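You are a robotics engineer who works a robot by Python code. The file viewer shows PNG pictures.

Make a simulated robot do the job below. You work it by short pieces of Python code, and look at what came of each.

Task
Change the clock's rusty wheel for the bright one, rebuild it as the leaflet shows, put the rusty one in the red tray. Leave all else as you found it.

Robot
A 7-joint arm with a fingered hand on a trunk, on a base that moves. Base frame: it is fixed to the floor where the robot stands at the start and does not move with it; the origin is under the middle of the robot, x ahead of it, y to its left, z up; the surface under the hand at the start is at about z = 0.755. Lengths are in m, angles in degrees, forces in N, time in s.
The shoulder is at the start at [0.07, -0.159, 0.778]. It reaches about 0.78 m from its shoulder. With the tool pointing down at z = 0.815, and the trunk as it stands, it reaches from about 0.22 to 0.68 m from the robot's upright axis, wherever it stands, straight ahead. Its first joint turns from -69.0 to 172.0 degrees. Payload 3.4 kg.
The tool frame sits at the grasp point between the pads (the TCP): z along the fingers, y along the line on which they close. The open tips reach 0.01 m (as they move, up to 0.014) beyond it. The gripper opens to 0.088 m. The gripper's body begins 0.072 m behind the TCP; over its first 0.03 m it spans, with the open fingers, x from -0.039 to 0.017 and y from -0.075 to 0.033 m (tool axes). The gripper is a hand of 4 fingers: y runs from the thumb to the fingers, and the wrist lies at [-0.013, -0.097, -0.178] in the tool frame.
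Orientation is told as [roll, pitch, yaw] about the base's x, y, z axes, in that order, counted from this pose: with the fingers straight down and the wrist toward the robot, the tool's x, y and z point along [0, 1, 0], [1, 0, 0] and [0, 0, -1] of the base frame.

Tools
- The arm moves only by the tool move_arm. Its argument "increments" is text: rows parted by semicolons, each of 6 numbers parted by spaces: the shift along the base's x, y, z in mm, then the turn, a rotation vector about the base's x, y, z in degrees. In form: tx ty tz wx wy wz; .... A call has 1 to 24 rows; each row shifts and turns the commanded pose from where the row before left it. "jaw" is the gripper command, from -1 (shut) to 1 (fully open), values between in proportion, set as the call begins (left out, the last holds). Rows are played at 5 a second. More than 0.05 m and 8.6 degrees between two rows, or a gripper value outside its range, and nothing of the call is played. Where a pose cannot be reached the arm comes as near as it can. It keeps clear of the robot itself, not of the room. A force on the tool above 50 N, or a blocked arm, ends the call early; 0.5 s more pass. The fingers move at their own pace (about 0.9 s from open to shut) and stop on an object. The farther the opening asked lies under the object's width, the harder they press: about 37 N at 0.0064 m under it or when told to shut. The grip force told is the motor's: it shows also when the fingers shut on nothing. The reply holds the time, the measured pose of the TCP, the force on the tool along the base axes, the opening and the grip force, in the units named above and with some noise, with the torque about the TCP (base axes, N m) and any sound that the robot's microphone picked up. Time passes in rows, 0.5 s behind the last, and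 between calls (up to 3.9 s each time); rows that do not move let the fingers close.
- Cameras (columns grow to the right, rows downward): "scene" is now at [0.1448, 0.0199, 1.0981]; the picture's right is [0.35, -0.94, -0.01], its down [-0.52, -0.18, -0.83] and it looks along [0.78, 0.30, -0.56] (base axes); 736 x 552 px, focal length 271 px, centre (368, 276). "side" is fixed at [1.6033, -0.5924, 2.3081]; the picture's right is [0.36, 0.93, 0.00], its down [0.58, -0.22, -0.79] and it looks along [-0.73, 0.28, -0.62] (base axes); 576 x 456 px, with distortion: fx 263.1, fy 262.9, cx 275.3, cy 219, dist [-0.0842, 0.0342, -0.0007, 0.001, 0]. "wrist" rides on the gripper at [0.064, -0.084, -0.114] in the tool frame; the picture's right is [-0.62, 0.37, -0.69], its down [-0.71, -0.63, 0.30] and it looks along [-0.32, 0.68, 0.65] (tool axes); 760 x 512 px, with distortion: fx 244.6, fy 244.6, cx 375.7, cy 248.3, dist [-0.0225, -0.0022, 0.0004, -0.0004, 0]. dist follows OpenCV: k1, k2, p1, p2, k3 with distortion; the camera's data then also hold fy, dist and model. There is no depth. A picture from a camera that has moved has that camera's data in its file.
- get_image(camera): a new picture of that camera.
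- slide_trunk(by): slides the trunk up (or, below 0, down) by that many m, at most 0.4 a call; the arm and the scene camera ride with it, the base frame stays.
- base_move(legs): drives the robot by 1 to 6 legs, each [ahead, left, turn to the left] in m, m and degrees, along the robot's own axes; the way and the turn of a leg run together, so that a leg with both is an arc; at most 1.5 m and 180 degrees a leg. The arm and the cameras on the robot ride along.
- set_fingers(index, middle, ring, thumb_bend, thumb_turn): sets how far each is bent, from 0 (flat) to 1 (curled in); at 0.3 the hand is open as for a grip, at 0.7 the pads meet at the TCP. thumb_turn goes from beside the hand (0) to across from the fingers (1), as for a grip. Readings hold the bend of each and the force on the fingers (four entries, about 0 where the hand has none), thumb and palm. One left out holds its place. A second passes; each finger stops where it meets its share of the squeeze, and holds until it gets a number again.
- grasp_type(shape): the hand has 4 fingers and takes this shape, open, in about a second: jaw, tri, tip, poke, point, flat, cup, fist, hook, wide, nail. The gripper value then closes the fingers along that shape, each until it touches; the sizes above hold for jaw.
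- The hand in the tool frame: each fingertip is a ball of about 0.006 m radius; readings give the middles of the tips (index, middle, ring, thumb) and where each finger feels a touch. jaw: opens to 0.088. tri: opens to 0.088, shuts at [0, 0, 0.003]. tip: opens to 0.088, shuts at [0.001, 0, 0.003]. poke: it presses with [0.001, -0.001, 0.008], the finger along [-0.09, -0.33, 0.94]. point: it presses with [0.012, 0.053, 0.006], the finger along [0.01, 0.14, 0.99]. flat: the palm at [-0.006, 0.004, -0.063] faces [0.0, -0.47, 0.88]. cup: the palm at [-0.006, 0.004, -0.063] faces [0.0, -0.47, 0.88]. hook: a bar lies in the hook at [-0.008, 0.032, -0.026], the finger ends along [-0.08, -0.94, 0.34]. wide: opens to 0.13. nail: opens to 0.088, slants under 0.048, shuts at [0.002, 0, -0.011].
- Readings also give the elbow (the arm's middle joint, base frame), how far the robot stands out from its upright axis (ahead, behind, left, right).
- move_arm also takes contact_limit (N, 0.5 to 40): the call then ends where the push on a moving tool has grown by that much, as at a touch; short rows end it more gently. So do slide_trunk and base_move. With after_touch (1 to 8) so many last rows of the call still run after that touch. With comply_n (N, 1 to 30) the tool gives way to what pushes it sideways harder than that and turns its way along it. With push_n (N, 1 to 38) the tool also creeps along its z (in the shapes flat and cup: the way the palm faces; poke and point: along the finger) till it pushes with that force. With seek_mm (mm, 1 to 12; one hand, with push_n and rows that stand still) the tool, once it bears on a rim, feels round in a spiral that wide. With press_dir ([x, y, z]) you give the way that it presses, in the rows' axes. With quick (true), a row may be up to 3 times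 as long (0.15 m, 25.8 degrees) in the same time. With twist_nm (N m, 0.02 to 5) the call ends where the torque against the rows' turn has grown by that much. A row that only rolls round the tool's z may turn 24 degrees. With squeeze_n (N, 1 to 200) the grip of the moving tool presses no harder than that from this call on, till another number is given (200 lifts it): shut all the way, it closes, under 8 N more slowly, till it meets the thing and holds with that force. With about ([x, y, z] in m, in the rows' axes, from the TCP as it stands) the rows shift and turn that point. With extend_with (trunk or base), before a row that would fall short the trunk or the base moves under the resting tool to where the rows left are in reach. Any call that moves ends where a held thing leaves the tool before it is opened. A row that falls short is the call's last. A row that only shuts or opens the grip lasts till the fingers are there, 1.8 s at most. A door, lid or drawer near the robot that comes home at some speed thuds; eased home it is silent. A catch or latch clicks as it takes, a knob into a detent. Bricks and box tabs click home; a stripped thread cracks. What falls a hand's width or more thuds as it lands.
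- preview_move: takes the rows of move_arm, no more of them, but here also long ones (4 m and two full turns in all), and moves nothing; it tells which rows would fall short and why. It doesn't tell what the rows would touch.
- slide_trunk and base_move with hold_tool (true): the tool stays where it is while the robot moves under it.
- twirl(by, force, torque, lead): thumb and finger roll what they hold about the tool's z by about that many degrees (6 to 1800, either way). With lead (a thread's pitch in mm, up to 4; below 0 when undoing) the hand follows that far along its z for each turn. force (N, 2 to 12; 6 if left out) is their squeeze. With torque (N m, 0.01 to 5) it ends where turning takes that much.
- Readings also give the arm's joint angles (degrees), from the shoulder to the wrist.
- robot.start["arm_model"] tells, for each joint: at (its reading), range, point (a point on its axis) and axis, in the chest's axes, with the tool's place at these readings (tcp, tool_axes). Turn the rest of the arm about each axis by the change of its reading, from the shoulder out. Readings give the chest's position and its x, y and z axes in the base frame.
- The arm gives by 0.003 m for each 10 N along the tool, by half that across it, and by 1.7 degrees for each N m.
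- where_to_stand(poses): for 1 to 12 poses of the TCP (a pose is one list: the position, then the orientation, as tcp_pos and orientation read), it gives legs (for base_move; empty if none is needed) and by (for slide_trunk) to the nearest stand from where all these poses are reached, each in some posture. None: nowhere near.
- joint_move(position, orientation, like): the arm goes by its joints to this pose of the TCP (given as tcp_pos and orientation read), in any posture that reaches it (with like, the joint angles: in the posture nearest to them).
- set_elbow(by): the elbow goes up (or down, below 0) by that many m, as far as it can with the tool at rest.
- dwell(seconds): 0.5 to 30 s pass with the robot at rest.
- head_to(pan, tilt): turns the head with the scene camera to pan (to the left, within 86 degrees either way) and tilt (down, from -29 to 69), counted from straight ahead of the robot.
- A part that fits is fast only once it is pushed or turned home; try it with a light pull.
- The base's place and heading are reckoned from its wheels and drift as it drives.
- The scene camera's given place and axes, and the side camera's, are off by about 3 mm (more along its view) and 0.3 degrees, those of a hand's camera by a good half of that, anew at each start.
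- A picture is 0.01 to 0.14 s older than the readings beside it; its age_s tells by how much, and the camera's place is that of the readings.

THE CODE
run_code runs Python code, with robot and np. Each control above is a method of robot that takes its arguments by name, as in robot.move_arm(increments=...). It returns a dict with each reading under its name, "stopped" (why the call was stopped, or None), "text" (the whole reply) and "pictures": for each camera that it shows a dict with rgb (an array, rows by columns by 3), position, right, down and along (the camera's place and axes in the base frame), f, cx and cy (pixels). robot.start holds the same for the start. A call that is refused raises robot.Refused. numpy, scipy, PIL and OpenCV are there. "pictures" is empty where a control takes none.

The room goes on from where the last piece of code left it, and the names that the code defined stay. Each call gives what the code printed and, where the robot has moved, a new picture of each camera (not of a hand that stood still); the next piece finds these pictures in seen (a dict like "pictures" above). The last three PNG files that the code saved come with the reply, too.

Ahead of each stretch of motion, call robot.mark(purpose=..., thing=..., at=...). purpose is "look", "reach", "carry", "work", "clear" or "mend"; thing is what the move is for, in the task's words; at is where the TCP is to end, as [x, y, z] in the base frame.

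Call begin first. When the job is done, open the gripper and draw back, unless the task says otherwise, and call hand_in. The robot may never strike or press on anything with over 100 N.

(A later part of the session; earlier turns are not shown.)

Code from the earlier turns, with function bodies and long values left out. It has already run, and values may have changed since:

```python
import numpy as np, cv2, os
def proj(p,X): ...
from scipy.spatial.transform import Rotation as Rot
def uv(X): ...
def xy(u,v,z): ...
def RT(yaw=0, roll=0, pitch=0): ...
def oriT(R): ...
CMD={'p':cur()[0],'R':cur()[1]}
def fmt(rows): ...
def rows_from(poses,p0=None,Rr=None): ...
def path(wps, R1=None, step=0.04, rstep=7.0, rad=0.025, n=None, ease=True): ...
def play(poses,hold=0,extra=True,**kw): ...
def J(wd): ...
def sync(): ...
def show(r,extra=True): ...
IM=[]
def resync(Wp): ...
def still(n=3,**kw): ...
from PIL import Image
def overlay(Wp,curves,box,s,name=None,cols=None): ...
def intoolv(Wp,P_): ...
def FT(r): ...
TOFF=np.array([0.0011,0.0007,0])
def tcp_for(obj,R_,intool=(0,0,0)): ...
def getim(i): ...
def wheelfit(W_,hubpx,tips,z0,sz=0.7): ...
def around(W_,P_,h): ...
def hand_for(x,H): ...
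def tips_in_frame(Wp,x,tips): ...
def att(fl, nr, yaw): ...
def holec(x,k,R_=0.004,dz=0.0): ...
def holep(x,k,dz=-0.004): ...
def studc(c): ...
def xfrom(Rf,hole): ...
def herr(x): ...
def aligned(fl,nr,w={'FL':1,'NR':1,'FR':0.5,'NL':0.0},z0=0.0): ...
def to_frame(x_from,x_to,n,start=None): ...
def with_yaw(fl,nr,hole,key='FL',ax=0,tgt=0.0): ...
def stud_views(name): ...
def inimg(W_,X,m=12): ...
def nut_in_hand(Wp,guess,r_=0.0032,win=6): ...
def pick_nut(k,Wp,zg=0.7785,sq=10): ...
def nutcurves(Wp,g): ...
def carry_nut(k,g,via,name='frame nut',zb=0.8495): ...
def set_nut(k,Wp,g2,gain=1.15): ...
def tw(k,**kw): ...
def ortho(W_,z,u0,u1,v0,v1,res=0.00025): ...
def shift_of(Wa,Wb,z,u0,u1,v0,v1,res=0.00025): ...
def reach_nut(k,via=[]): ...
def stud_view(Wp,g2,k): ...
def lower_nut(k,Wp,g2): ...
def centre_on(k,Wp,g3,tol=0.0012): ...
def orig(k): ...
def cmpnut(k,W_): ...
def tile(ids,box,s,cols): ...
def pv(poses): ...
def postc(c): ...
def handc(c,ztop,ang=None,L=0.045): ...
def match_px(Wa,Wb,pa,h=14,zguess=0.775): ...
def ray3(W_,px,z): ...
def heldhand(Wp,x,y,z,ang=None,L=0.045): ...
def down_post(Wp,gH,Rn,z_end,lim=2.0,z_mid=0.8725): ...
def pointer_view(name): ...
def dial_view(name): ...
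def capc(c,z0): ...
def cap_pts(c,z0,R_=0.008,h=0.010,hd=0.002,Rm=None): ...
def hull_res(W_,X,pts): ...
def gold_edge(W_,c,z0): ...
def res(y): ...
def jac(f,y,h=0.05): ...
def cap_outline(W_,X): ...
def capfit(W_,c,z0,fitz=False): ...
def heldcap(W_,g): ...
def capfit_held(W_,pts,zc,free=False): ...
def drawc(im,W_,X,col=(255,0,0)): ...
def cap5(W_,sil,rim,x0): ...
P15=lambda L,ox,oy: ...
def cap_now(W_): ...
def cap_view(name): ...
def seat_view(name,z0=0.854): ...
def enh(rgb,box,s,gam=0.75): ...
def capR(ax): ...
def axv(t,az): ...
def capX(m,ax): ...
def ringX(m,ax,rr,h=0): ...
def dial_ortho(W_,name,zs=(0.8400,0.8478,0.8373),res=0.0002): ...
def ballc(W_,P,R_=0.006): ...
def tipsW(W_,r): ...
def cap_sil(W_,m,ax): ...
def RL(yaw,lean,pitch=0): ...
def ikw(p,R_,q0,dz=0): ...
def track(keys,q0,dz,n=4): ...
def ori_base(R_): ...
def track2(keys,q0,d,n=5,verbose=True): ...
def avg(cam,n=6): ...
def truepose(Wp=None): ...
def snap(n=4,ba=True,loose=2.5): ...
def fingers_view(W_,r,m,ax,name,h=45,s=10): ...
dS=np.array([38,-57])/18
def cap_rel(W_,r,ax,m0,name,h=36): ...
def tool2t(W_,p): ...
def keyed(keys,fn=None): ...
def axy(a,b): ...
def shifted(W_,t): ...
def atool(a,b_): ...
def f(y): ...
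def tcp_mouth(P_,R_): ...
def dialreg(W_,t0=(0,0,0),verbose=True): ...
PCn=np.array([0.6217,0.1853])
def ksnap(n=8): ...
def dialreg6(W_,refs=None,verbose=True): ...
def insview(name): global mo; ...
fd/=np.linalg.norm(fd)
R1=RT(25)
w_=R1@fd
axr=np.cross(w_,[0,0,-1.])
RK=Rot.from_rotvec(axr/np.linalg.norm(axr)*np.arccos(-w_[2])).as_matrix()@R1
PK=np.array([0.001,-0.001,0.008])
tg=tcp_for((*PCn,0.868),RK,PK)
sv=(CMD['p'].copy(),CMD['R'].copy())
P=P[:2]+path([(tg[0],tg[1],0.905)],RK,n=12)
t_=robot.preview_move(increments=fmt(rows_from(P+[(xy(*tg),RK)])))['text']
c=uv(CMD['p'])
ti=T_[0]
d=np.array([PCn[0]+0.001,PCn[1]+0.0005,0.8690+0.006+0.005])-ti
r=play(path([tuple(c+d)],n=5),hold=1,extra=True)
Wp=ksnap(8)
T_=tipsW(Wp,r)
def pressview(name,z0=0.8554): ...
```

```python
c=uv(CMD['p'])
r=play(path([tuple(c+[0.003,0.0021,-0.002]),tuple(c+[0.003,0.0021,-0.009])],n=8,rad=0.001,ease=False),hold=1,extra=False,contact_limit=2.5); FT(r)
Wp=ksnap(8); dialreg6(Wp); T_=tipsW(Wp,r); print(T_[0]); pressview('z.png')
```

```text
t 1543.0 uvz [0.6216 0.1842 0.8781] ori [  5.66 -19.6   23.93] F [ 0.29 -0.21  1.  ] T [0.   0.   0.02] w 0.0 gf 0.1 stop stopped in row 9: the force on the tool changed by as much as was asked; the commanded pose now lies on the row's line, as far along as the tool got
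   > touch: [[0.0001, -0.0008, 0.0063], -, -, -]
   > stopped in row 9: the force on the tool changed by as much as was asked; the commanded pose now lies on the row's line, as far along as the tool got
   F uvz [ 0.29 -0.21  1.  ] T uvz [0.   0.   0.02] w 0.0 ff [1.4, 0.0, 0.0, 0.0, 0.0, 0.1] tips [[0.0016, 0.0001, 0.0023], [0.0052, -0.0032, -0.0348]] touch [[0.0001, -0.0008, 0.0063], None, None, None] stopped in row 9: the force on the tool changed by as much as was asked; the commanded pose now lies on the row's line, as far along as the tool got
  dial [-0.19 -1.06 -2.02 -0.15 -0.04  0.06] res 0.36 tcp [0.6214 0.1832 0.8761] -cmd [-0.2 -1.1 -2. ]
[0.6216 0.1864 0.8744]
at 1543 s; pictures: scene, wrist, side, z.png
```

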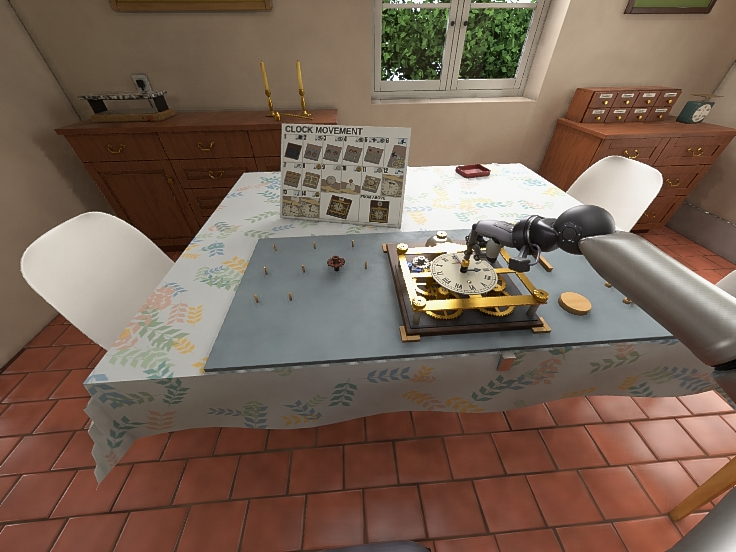

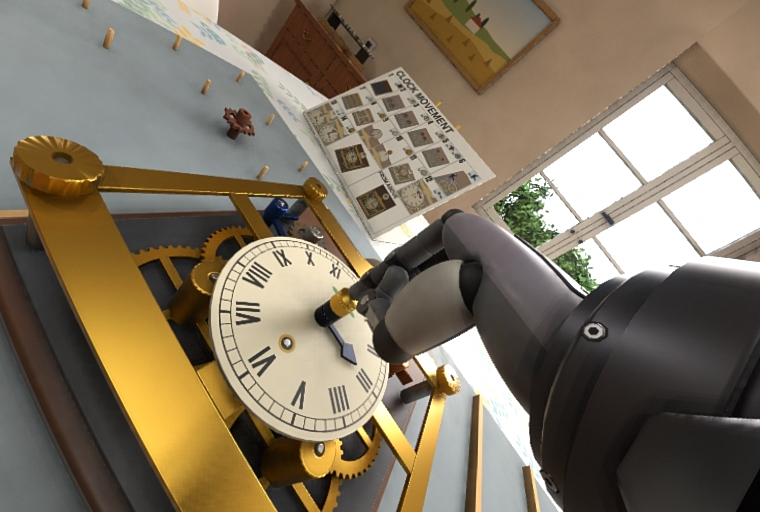

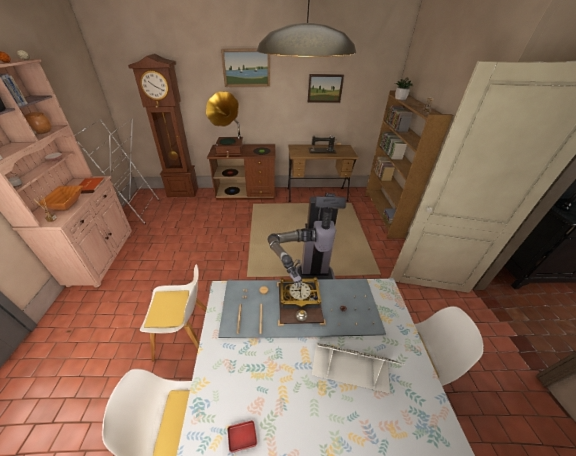

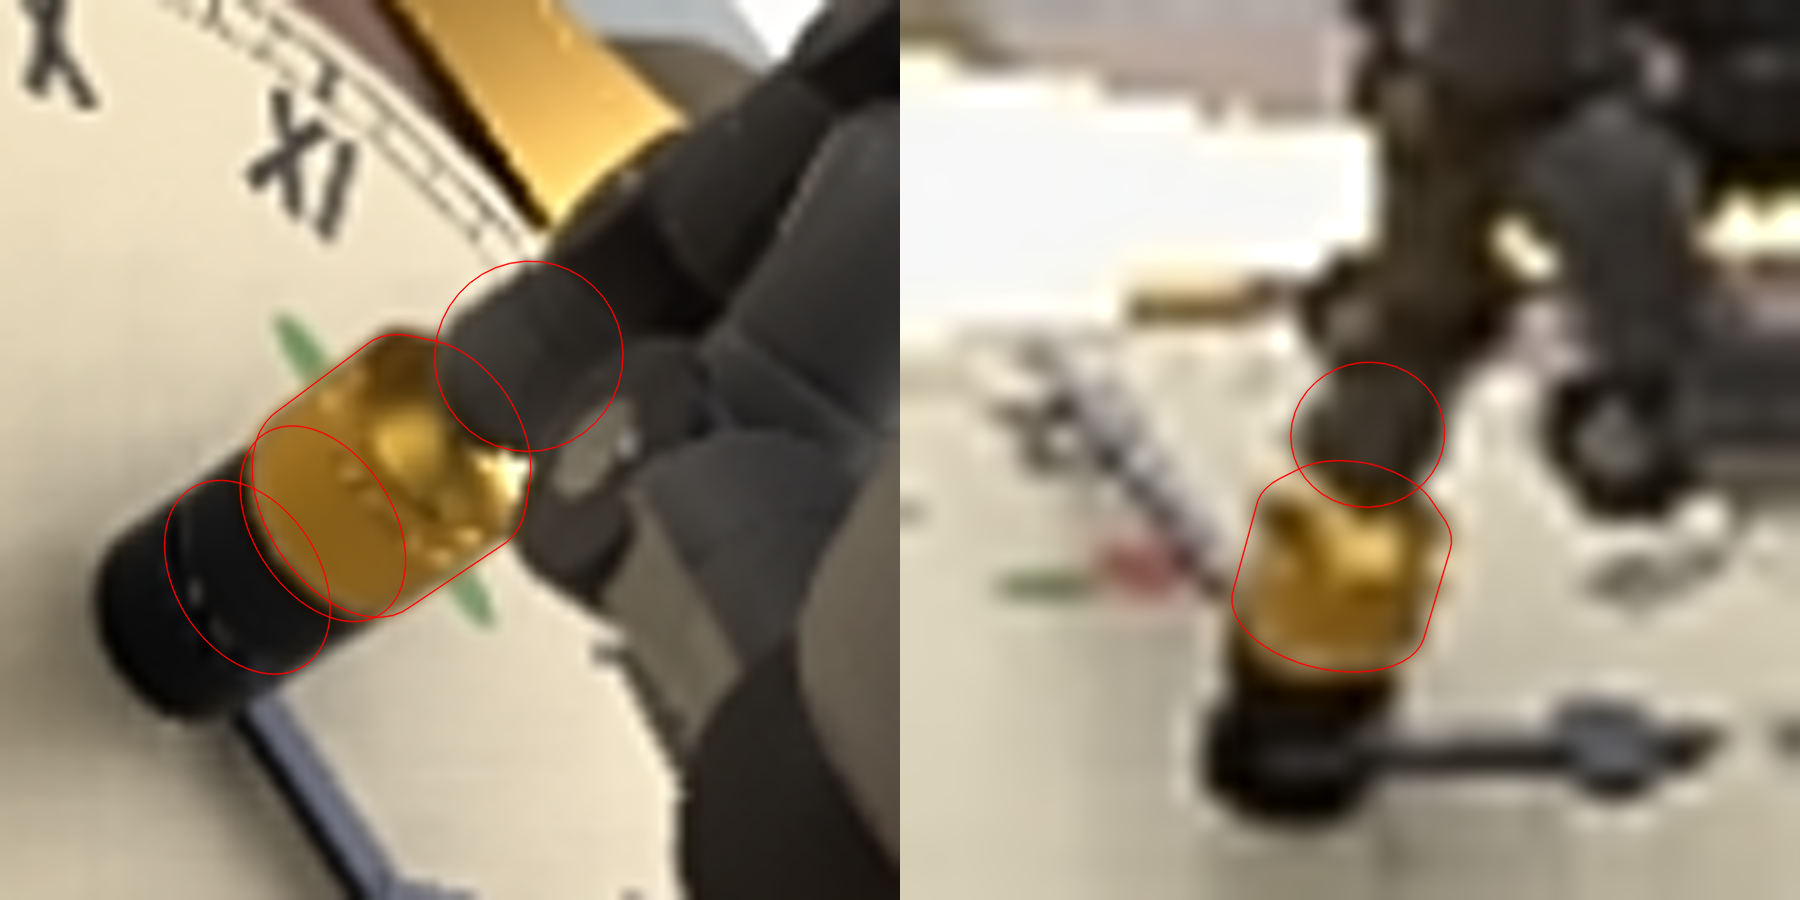

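```python
W_t=Wp
r=still(8,extra=False,push_n=9,press_dir=[0,0,-1]); FT(r); sync()
Wp=ksnap(8); dialreg6(Wp); T_=tipsW(Wp,r); print(T_[0]); pressview('z.png')
```

```text
t 1545.3 uvz [0.6224 0.1837 0.8747] ori [  5.4  -20.03  24.04] F [ 0.96 -0.61  8.3 ] T [ 0.013 -0.006  0.02 ] w 0.0 gf 0.1 stop None
   > mean force: [0.75, -0.08, 6.92]
   > touch: [[0.0007, 0.0008, 0.0072], -, -, -]
   > heard: snap
   F uvz [0.73 0.18 6.92] T uvz [ 0.013 -0.006  0.02 ] w 0.0 ff [8.8, 0.0, 0.1, 0.0, 0.0, 0.1] tips [[0.0023, 0.0021, 0.0024], [0.0052, -0.0032, -0.0348]] touch [[0.0007, 0.0008, 0.0072], None, None, None] None
  dial [-1.15 -0.09 -1.58  0.01 -0.    0.01] res 0.43 tcp [0.6213 0.1836 0.8731] -cmd [-1.2 -0.1 -1.6]
[0.6228 0.1883 0.8721]
at 1545 s; pictures: scene, wrist, side, z.png
```

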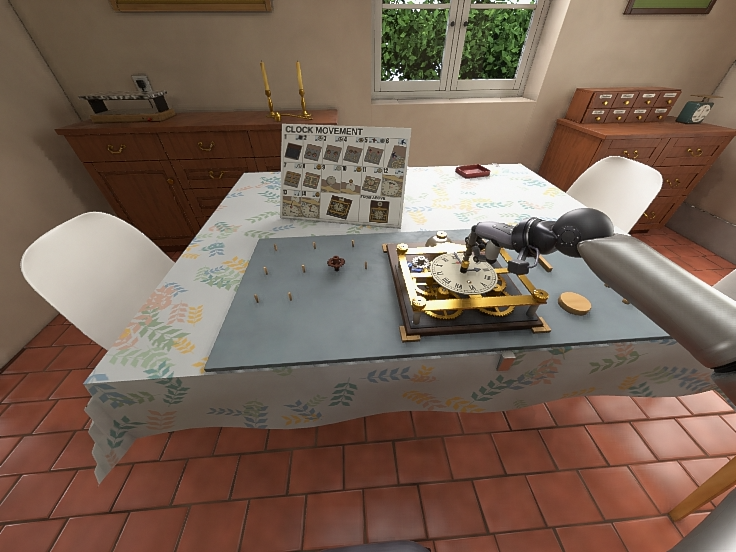

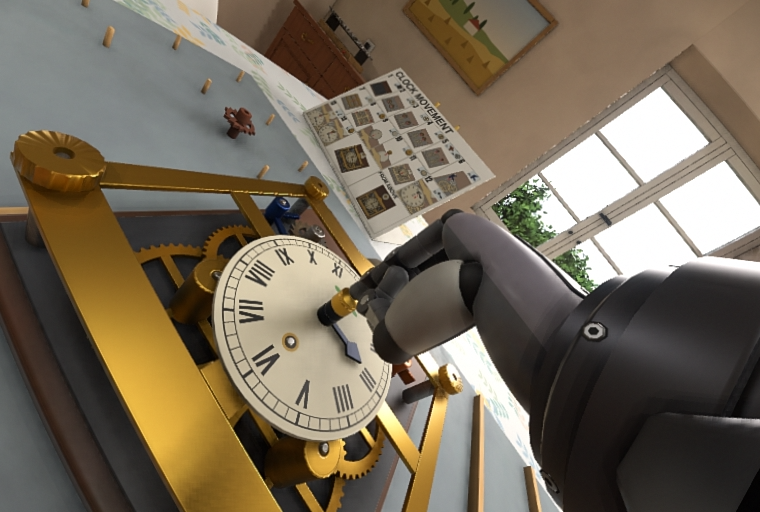

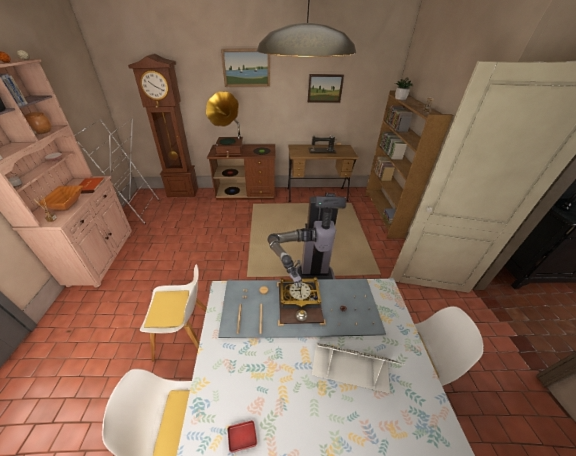

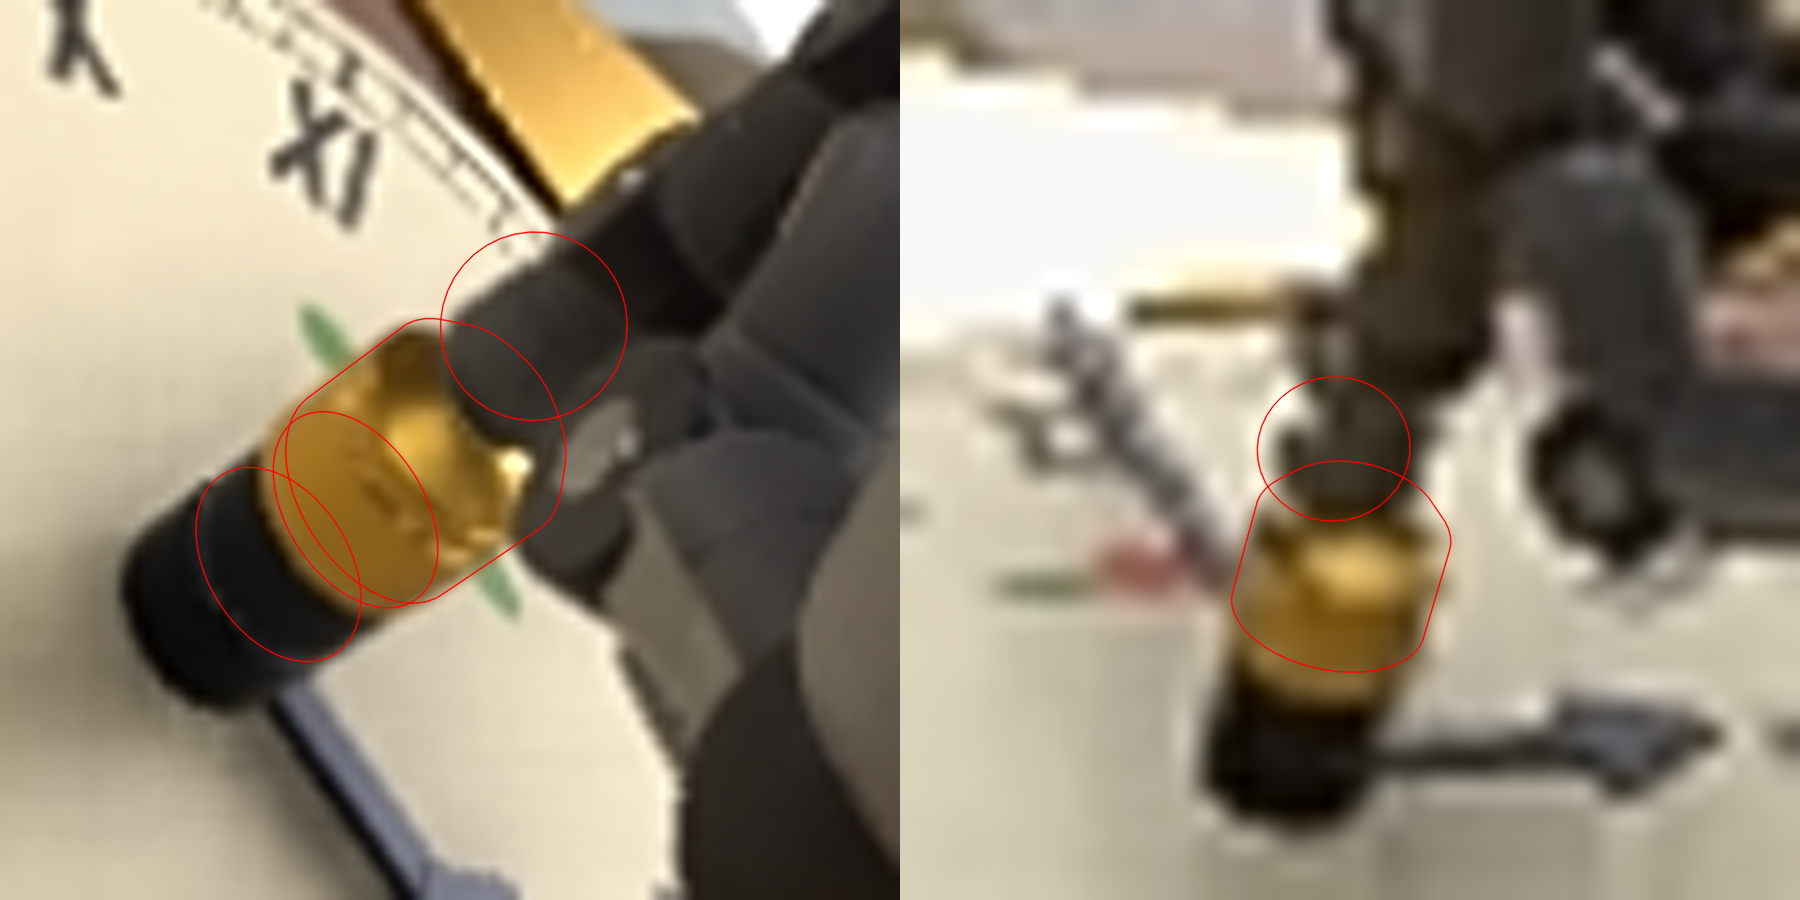

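```python
robot.mark(purpose='work',thing='cap, light pull to check that it holds',at=[float(x) for x in xy(0.6217,0.1853,0.862)])
c=uv(CMD['p']); RY=RT(40)
P=path([tuple(c+[0,0,0.010])],n=2)
sv=(CMD['p'].copy(),CMD['R'].copy()); CMD['p'],CMD['R']=P[-1]
P=P[:1]+path([(0.6222,0.1845,0.896)],RY,n=5); CMD['p'],CMD['R']=sv
r=play(P,hold=1,extra=False)
Wp=ksnap(10); dialreg6(Wp); W_s=Wp
X=cap_pts(PCn,0.8539,0.0079,0.010,0.004)
a=overlay(Wp,[cap_outline(Wp,X)]+handc(PCn,0.8453)[::2],around(Wp,(*PCn,0.853),37),12)
Image.fromarray(np.hstack([a,overlay(Wp,[],around(Wp,(*PCn,0.853),37),12)])).save('w.png')
dial_ortho(Wp,'z.png',zs=(0.8393,0.8478),res=0.00016)
print([ (W_['id'],np.round(uv(W_['tcp']),3).tolist()) for W_ in IM[:14]])
```

```text
t 1547.2 uvz [0.622  0.1835 0.8902] ori [ 0.07  0.22 39.94] F [-0.44  0.05 -0.3 ] T [ 0.039 -0.05  -0.03 ] w 0.0 gf 0.0 stop None
  dial [-0.56 -0.15  0.28  0.02 -0.03  0.04] res 0.15 tcp [0.6214 0.1833 0.8905] -cmd [-0.8 -1.2 -5.5]
[(0, [0.701, 0.267, 1.001]), (1, [0.709, 0.301, 0.906]), (2, [0.711, 0.304, 0.846]), (3, [0.712, 0.3, 0.844]), (4, [0.712, 0.3, 0.846]), (5, [0.712, 0.3, 0.848]), (6, [0.712, 0.3, 0.848]), (7, [0.71, 0.305, 0.844]), (8, [0.709, 0.305, 0.845]), (9, [0.706, 0.305, 0.846]), (10, [0.711, 0.302, 0.868]), (11, [0.712, 0.302, 0.846]), (12, [0.712, 0.303, 0.849]), (13, [0.711, 0.302, 0.849])]
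at 1547 s; pictures: scene, wrist, side, w.png, z.png
```

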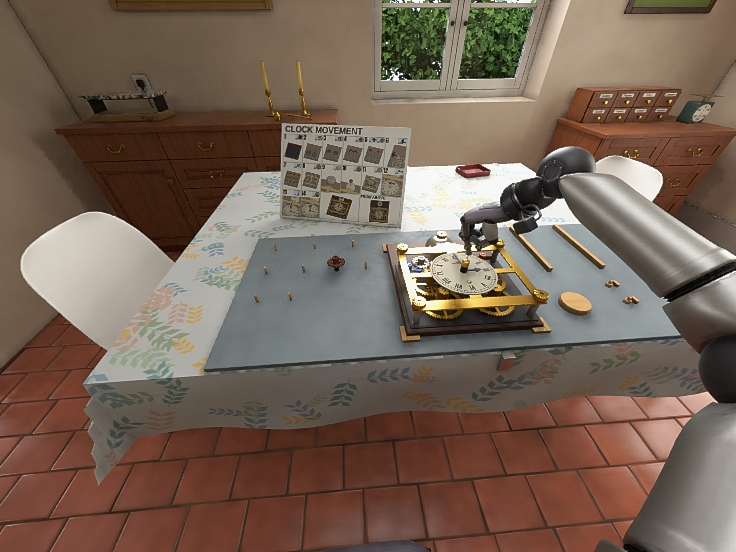

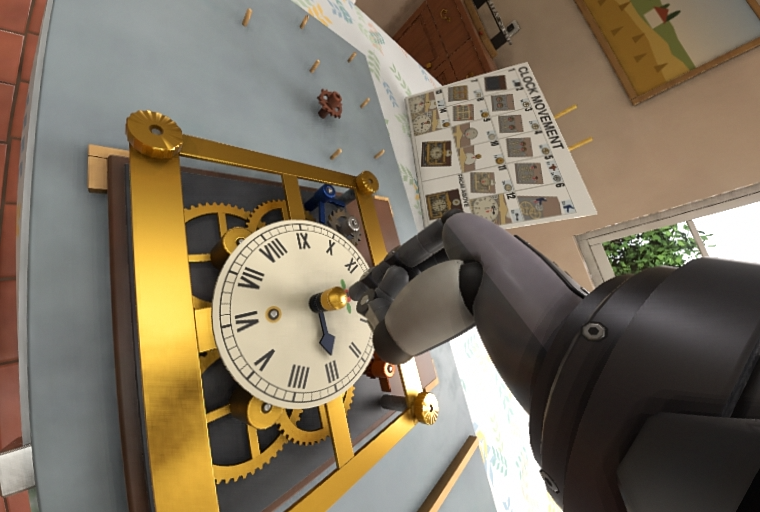

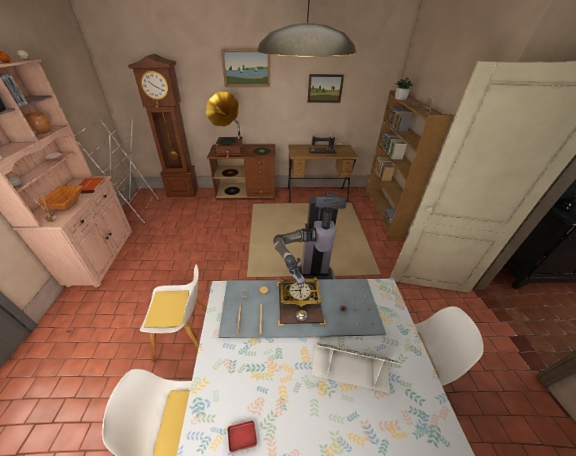

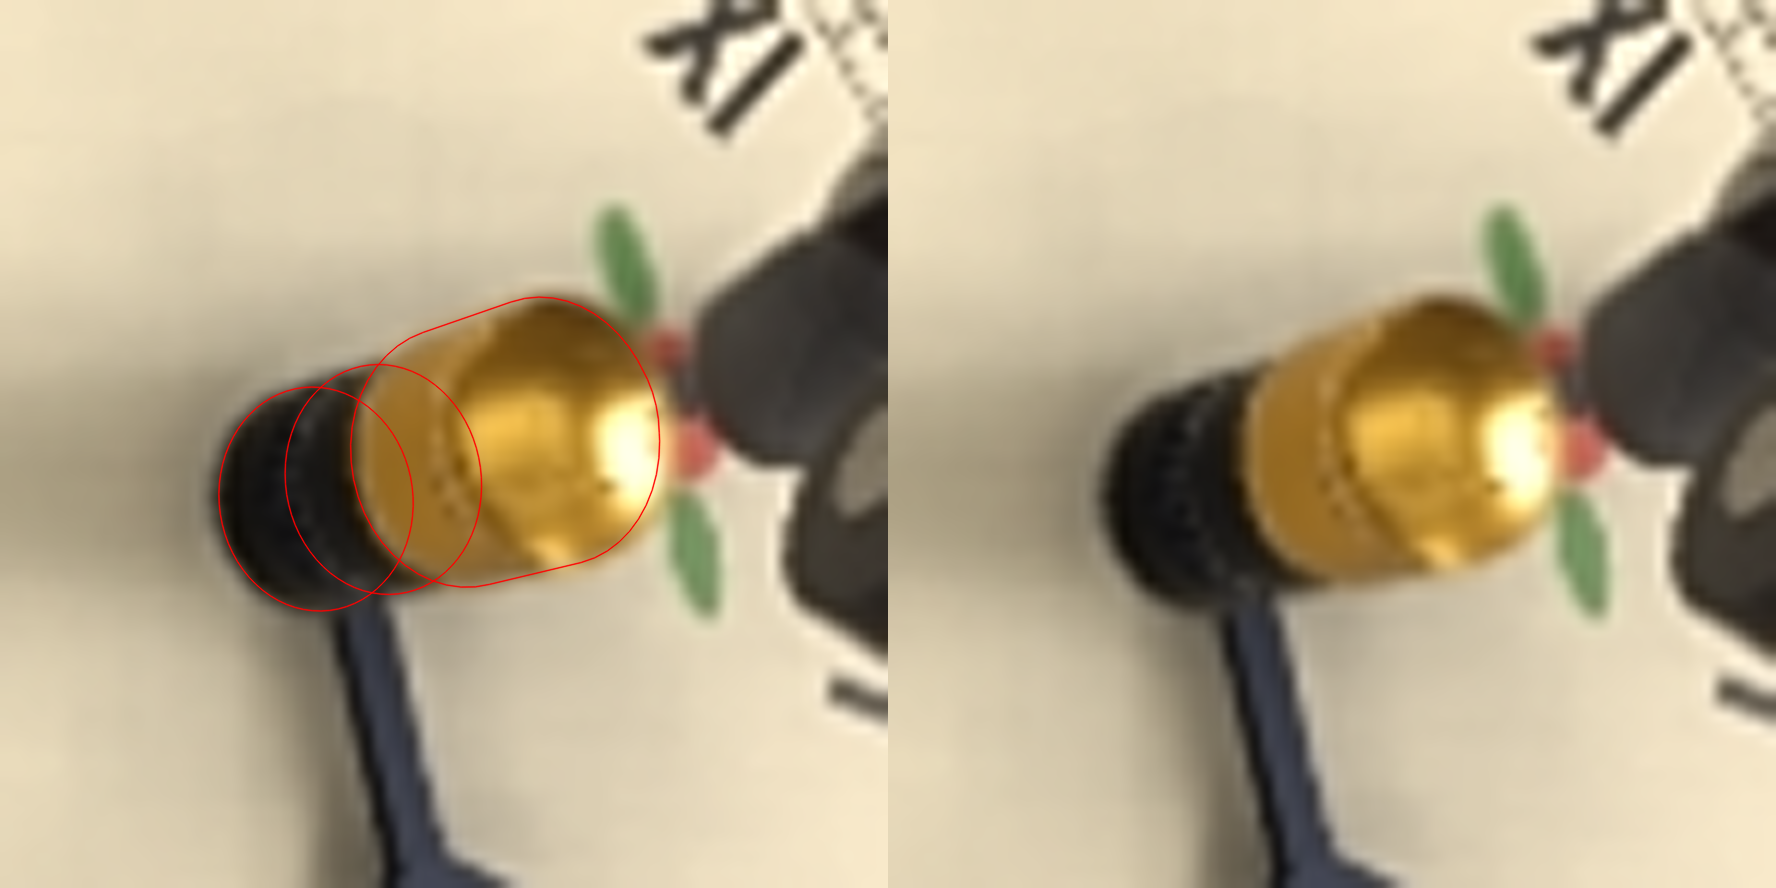

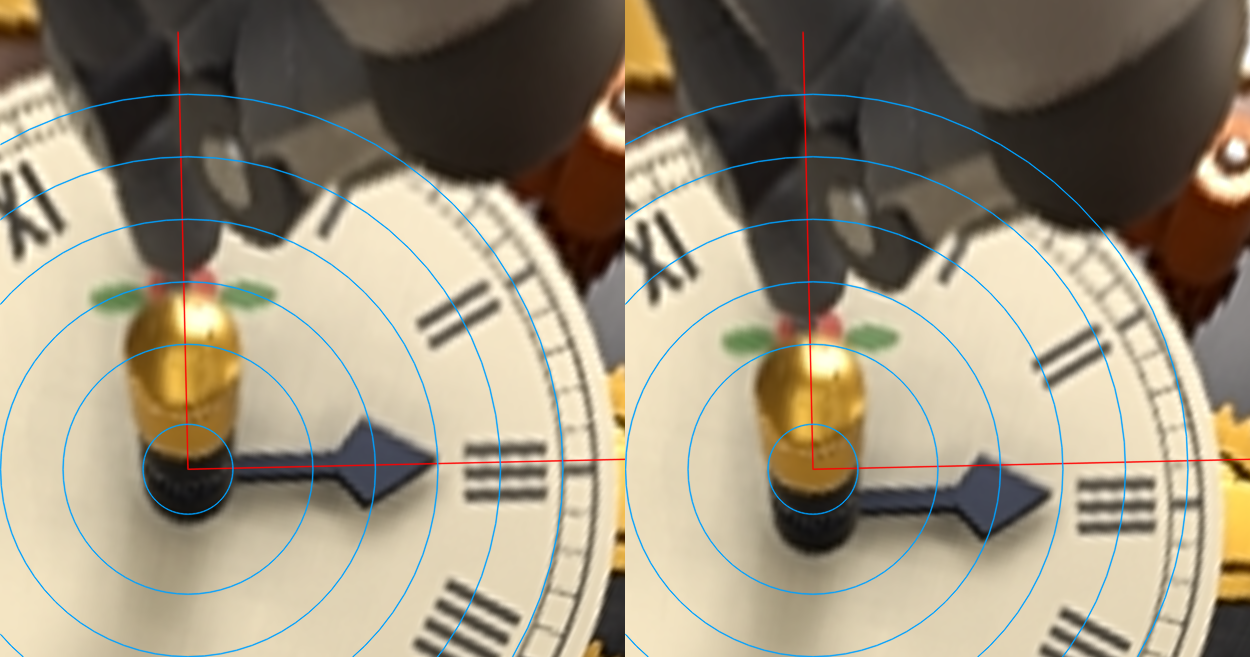

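```python
print([(W_['id'],np.round(uv(W_['tcp']),3).tolist()) for W_ in IM[:90] if np.linalg.norm(uv(W_['tcp'])[:2]-PCn)<0.06][:25])
resync(Wp)
r=robot.grasp_type(shape='tip')
tg=tcp_for((*PCn,0.8590),RY,np.array([0,-0.0006,0.0035])); print(tg)
r=play(path([tuple(tg+[0,0,0.008]),tuple(tg)],RY,n=6),hold=1,extra=False,jaw=J(0.028),squeeze_n=8); FT(r)
Wp=ksnap(8); dialreg6(Wp); print('cap in tool',intoolv(Wp,(*PCn,0.8590))*1000)
T_=tipsW(Wp,r)
overlay(Wp,[cap_outline(Wp,X),ballc(Wp,xy(*T_[0])),ballc(Wp,xy(*T_[3]))],(315,250,405,340),10,'z.png');
```

```text
[(43, [0.621, 0.183, 0.881]), (44, [0.622, 0.185, 0.854]), (45, [0.622, 0.185, 0.853]), (46, [0.623, 0.186, 0.859]), (47, [0.623, 0.185, 0.854]), (48, [0.622, 0.186, 0.854]), (49, [0.621, 0.184, 0.865]), (50, [0.623, 0.185, 0.864]), (51, [0.621, 0.185, 0.881]), (54, [0.623, 0.185, 0.883]), (55, [0.622, 0.184, 0.853]), (56, [0.622, 0.184, 0.853]), (57, [0.621, 0.185, 0.874]), (64, [0.622, 0.184, 0.877]), (65, [0.622, 0.185, 0.848]), (66, [0.621, 0.185, 0.848]), (67, [0.622, 0.185, 0.848]), (68, [0.622, 0.185, 0.856]), (69, [0.621, 0.184, 0.878]), (75, [0.624, 0.185, 0.885]), (76, [0.622, 0.184, 0.875]), (77, [0.621, 0.184, 0.853]), (78, [0.621, 0.182, 0.852]), (79, [0.621, 0.182, 0.855]), (80, [0.621, 0.182, 0.853])]
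[0.6223 0.1844 0.8625]
t 1550.2 uvz [0.623  0.1845 0.8632] ori [ 0.03  0.21 39.91] F [-0.08  0.5   0.2 ] T [-0.022  0.003  0.03 ] w 0.0277 gf 0.1 stop None
   F uvz [-0.08  0.5   0.2 ] T uvz [-0.022  0.003  0.03 ] w 0.0277 ff [0.0, 0.1, 0.1, 0.0, 0.0, 0.0] tips [[-0.0004, 0.0204, 0.0043], [0.0003, -0.0195, 0.0016]] touch None None
  dial [-0.61  0.35 -0.86 -0.02  0.03  0.02] res 0.19 tcp [0.6224 0.1849 0.8623] -cmd [ 0.1  0.5 -0.2]
cap in tool [ 0.7626 -0.2619  3.2953]
at 1550 s; pictures: scene, wrist, side, z.png
```

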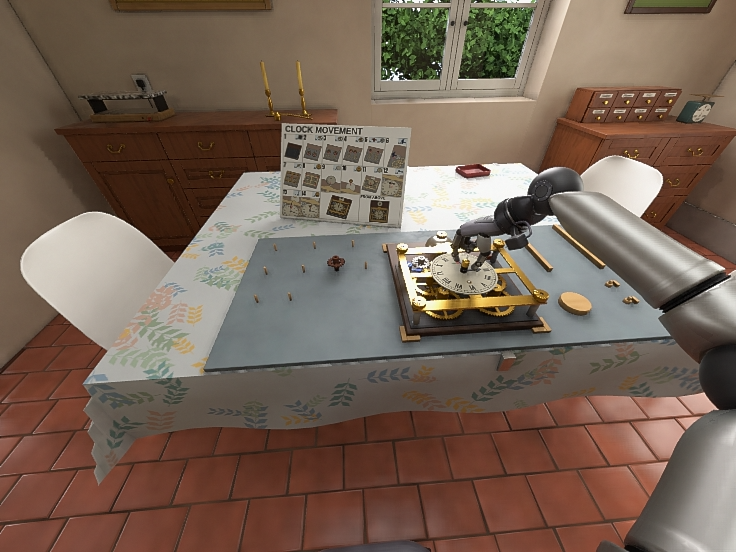

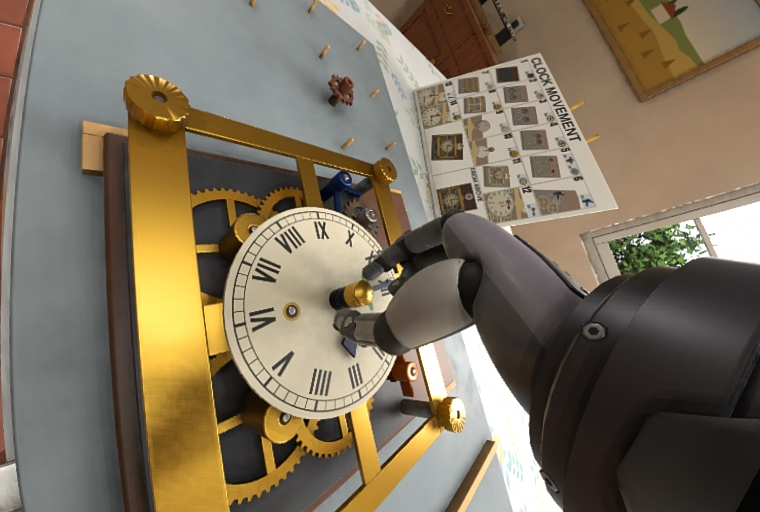

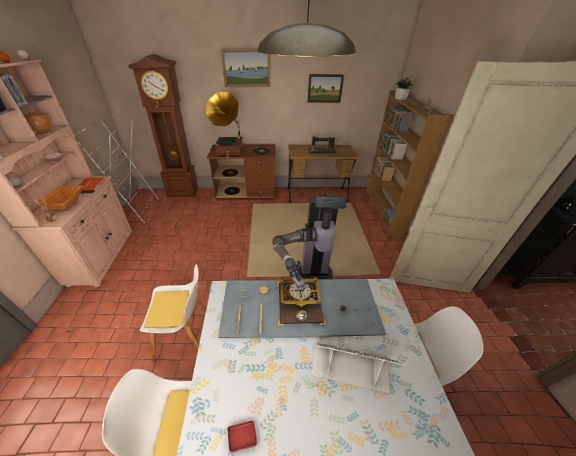

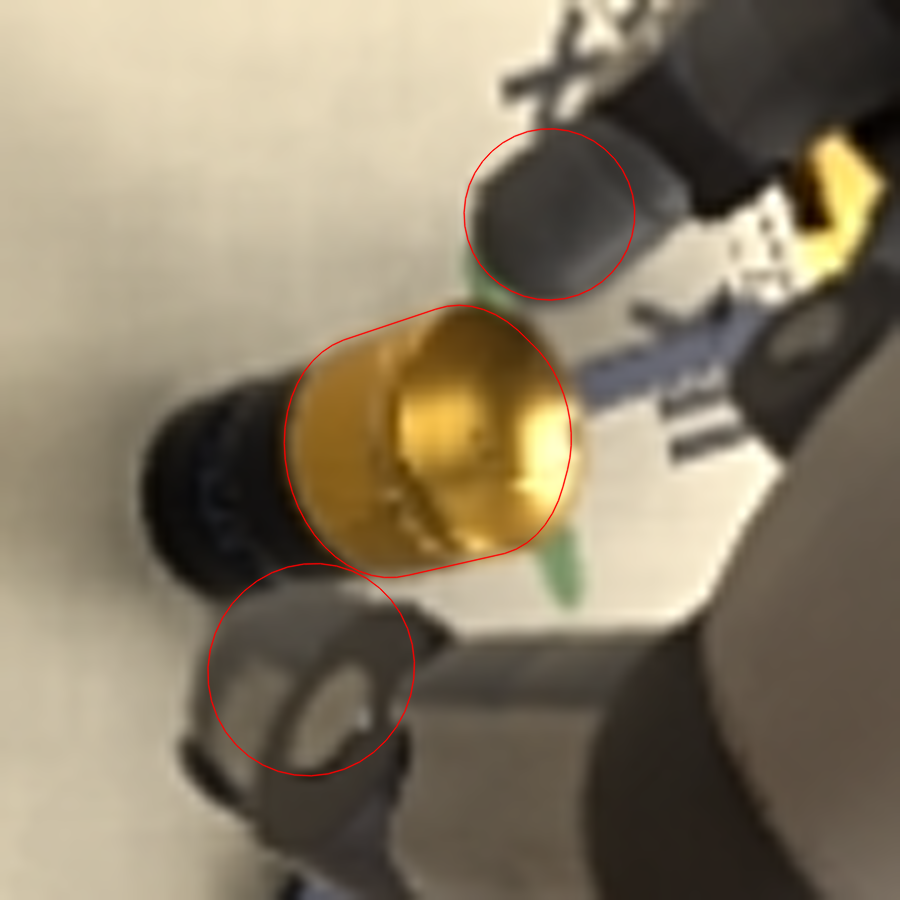

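```python
W_p0=Wp
r=still(5,extra=False,jaw=-1,squeeze_n=2); FT(r)
c=uv(CMD['p'])
r=play(path([tuple(c+[0,0,0.002])],n=3),hold=3,extra=False); FT(r)
Wp=ksnap(8); dialreg6(Wp)
W43=getim(43)
a=overlay(Wp,[cap_outline(Wp,X)],(315,250,405,340),10)
b_=overlay(W43,[cap_outline(W43,cap_pts((0.6215,0.1853),0.8539,0.0079,0.010,0.004))]+handc((0.6215,0.1853),0.8453)[::2],around(W43,(*PCn,0.853),45),10)
Image.fromarray(np.hstack([a,b_])).save('z.png')
```

```text
t 1551.9 uvz [0.6234 0.1847 0.8629] ori [ 0.03  0.19 39.88] F [ 1.2 -0.1  0.7] T [ 0.007 -0.019 -0.04 ] w 0.0109 gf 2.2 stop None
   > mean force: [0.49, -0.03, 0.05]
   > touch: [[0.0024, 0.0066, 0.0039], -, -, [-0.0002, -0.0092, 0.0025]]
   F uvz [0.47 0.14 0.05] T uvz [ 0.007 -0.019 -0.04 ] w 0.0109 ff [2.8, 0.1, 0.0, 0.0, 2.1, 0.1] tips [[0.0003, 0.0111, 0.0044], [-0.0003, -0.0144, 0.0021]] touch [[0.0024, 0.0066, 0.0039], None, None, [-0.0002, -0.0092, 0.0025]] None
t 1553.2 uvz [0.6239 0.1857 0.8638] ori [ 0.01  0.18 39.97] F [ 0.84 -0.55 -1.7 ] T [-0.003  0.009 -0.02 ] w 0.0108 gf 1.6 stop None
   > mean force: [0.28, -0.28, -2.06]
   > touch: [[0.0022, 0.0071, 0.0038], -, -, [-0.0002, -0.009, 0.0021]]
   F uvz [ 0.36 -0.17 -2.06] T uvz [-0.003  0.009 -0.02 ] w 0.0108 ff [2.4, 0.0, 0.0, 0.0, 2.2, 0.1] tips [[0.0003, 0.0111, 0.0044], [-0.0003, -0.0144, 0.0021]] touch [[0.0022, 0.0071, 0.0038], None, None, [-0.0002, -0.009, 0.0021]] None
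  dial [-1.01 -0.54 -0.77  0.    0.07 -0.05] res 0.2 tcp [0.6229 0.1852 0.8631] -cmd [ 0.5  0.8 -1.4]
at 1553 s; pictures: scene, wrist, side, z.png
```

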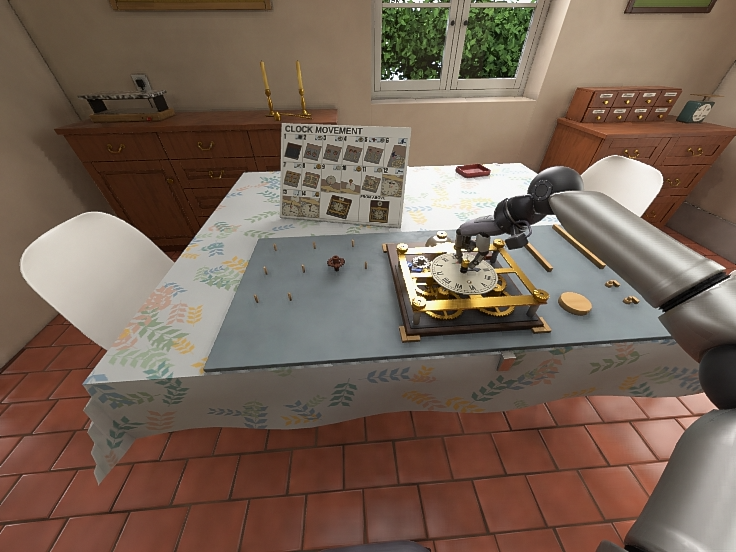

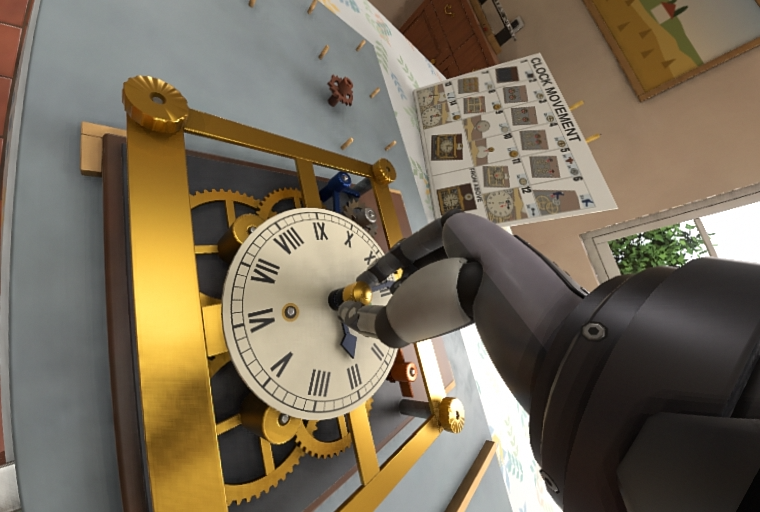

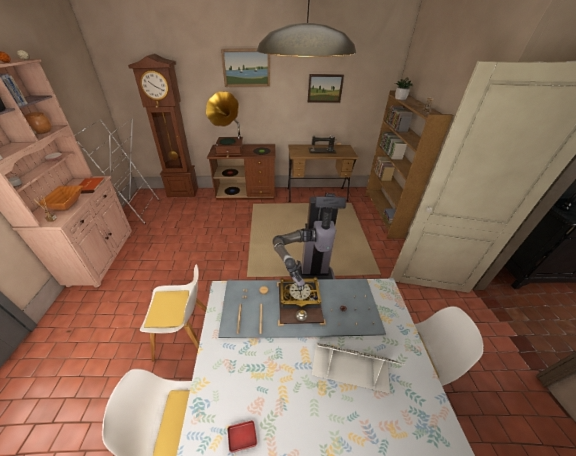

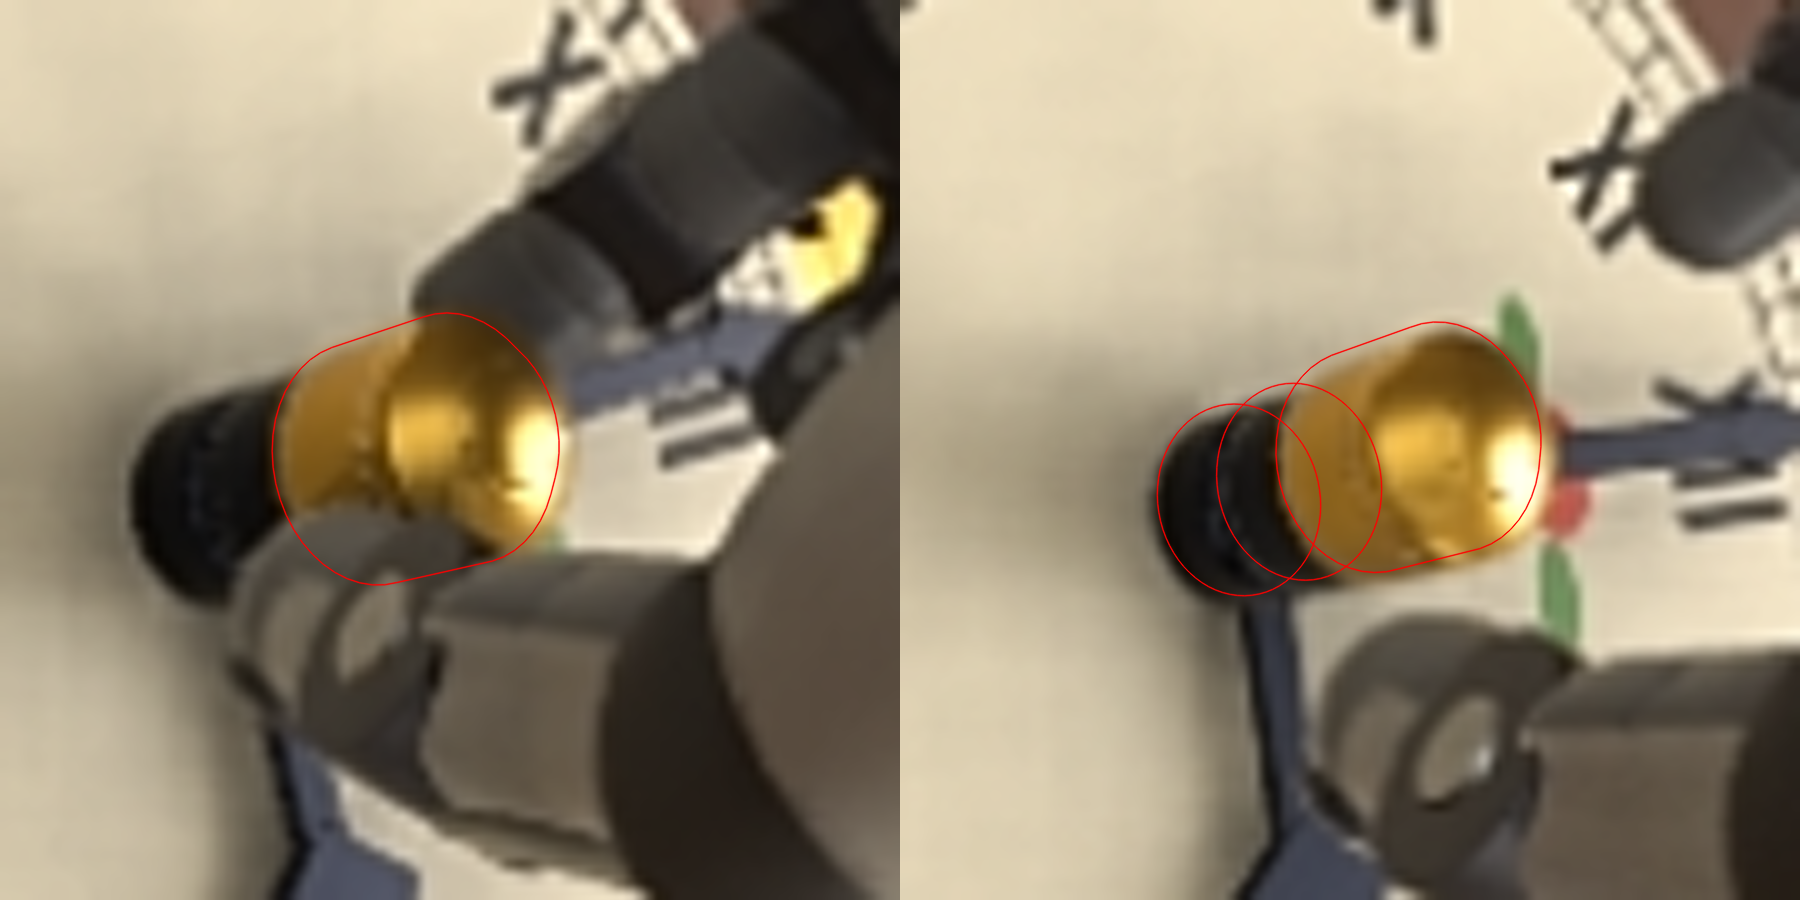

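```python
robot.mark(purpose='clear',thing='cap',at=[float(x) for x in xy(0.622,0.185,0.90)])
c=uv(CMD['p'])
r=play([(xy(*(c+[0,0,-0.0012])),CMD['R'])]*2,extra=False,jaw=J(0.04),squeeze_n=8); FT(r)
RW=np.array([0.7368,0.4662]); RY=RT(30); tgW=tcp_for((*RW,0.805),RY,(0.0001,0.0005,0)); print(tgW)
robot.mark(purpose='reach',thing='rusty wheel',at=[float(x) for x in xy(*tgW)])
c=uv(CMD['p'])
P=path([(c[0],c[1],0.90),(0.665,0.30,0.90)],RT(36),n=7,rad=0.02)
r=play(P,extra=False)
Wp=ksnap(10); dialreg6(Wp); W_end=Wp
dial_ortho(Wp,'z.png',zs=(0.8393,0.8485),res=0.00016)
SD=avg('side',10); Image.fromarray(cv2.resize(SD['rgb'],None,fx=3,fy=3,interpolation=cv2.INTER_CUBIC)).save('s.png')
```

```text
t 1554.3 uvz [0.6216 0.1848 0.8633] ori [ 0.05  0.22 39.94] F [-0.27 -0.73  0.3 ] T [-0.031 -0.032  0.   ] w 0.0357 gf 0.1 stop None
   F uvz [-0.27 -0.73  0.3 ] T uvz [-0.031 -0.032  0.   ] w 0.0357 ff [0.0, 0.0, 0.0, 0.1, 0.1, 0.0] tips [[-0.0005, 0.0249, 0.003], [0.0, -0.0269, 0.0024]] touch None None
[0.7364 0.4646 0.805 ]
t 1556.4 uvz [0.665  0.3014 0.8984] ori [ 0.2   0.29 36.04] F [-1.21  0.41 -0.2 ] T [ 0.016 -0.015 -0.02 ] w 0.04 gf 0.0 stop None
  dial [-0.58 -0.85  0.96 -0.02  0.14  0.07] res 0.53 tcp [0.6644 0.3005 0.8993] -cmd [-0.6  0.5 -0.7]
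at 1556 s; pictures: scene, wrist, side, z.png, s.png
```

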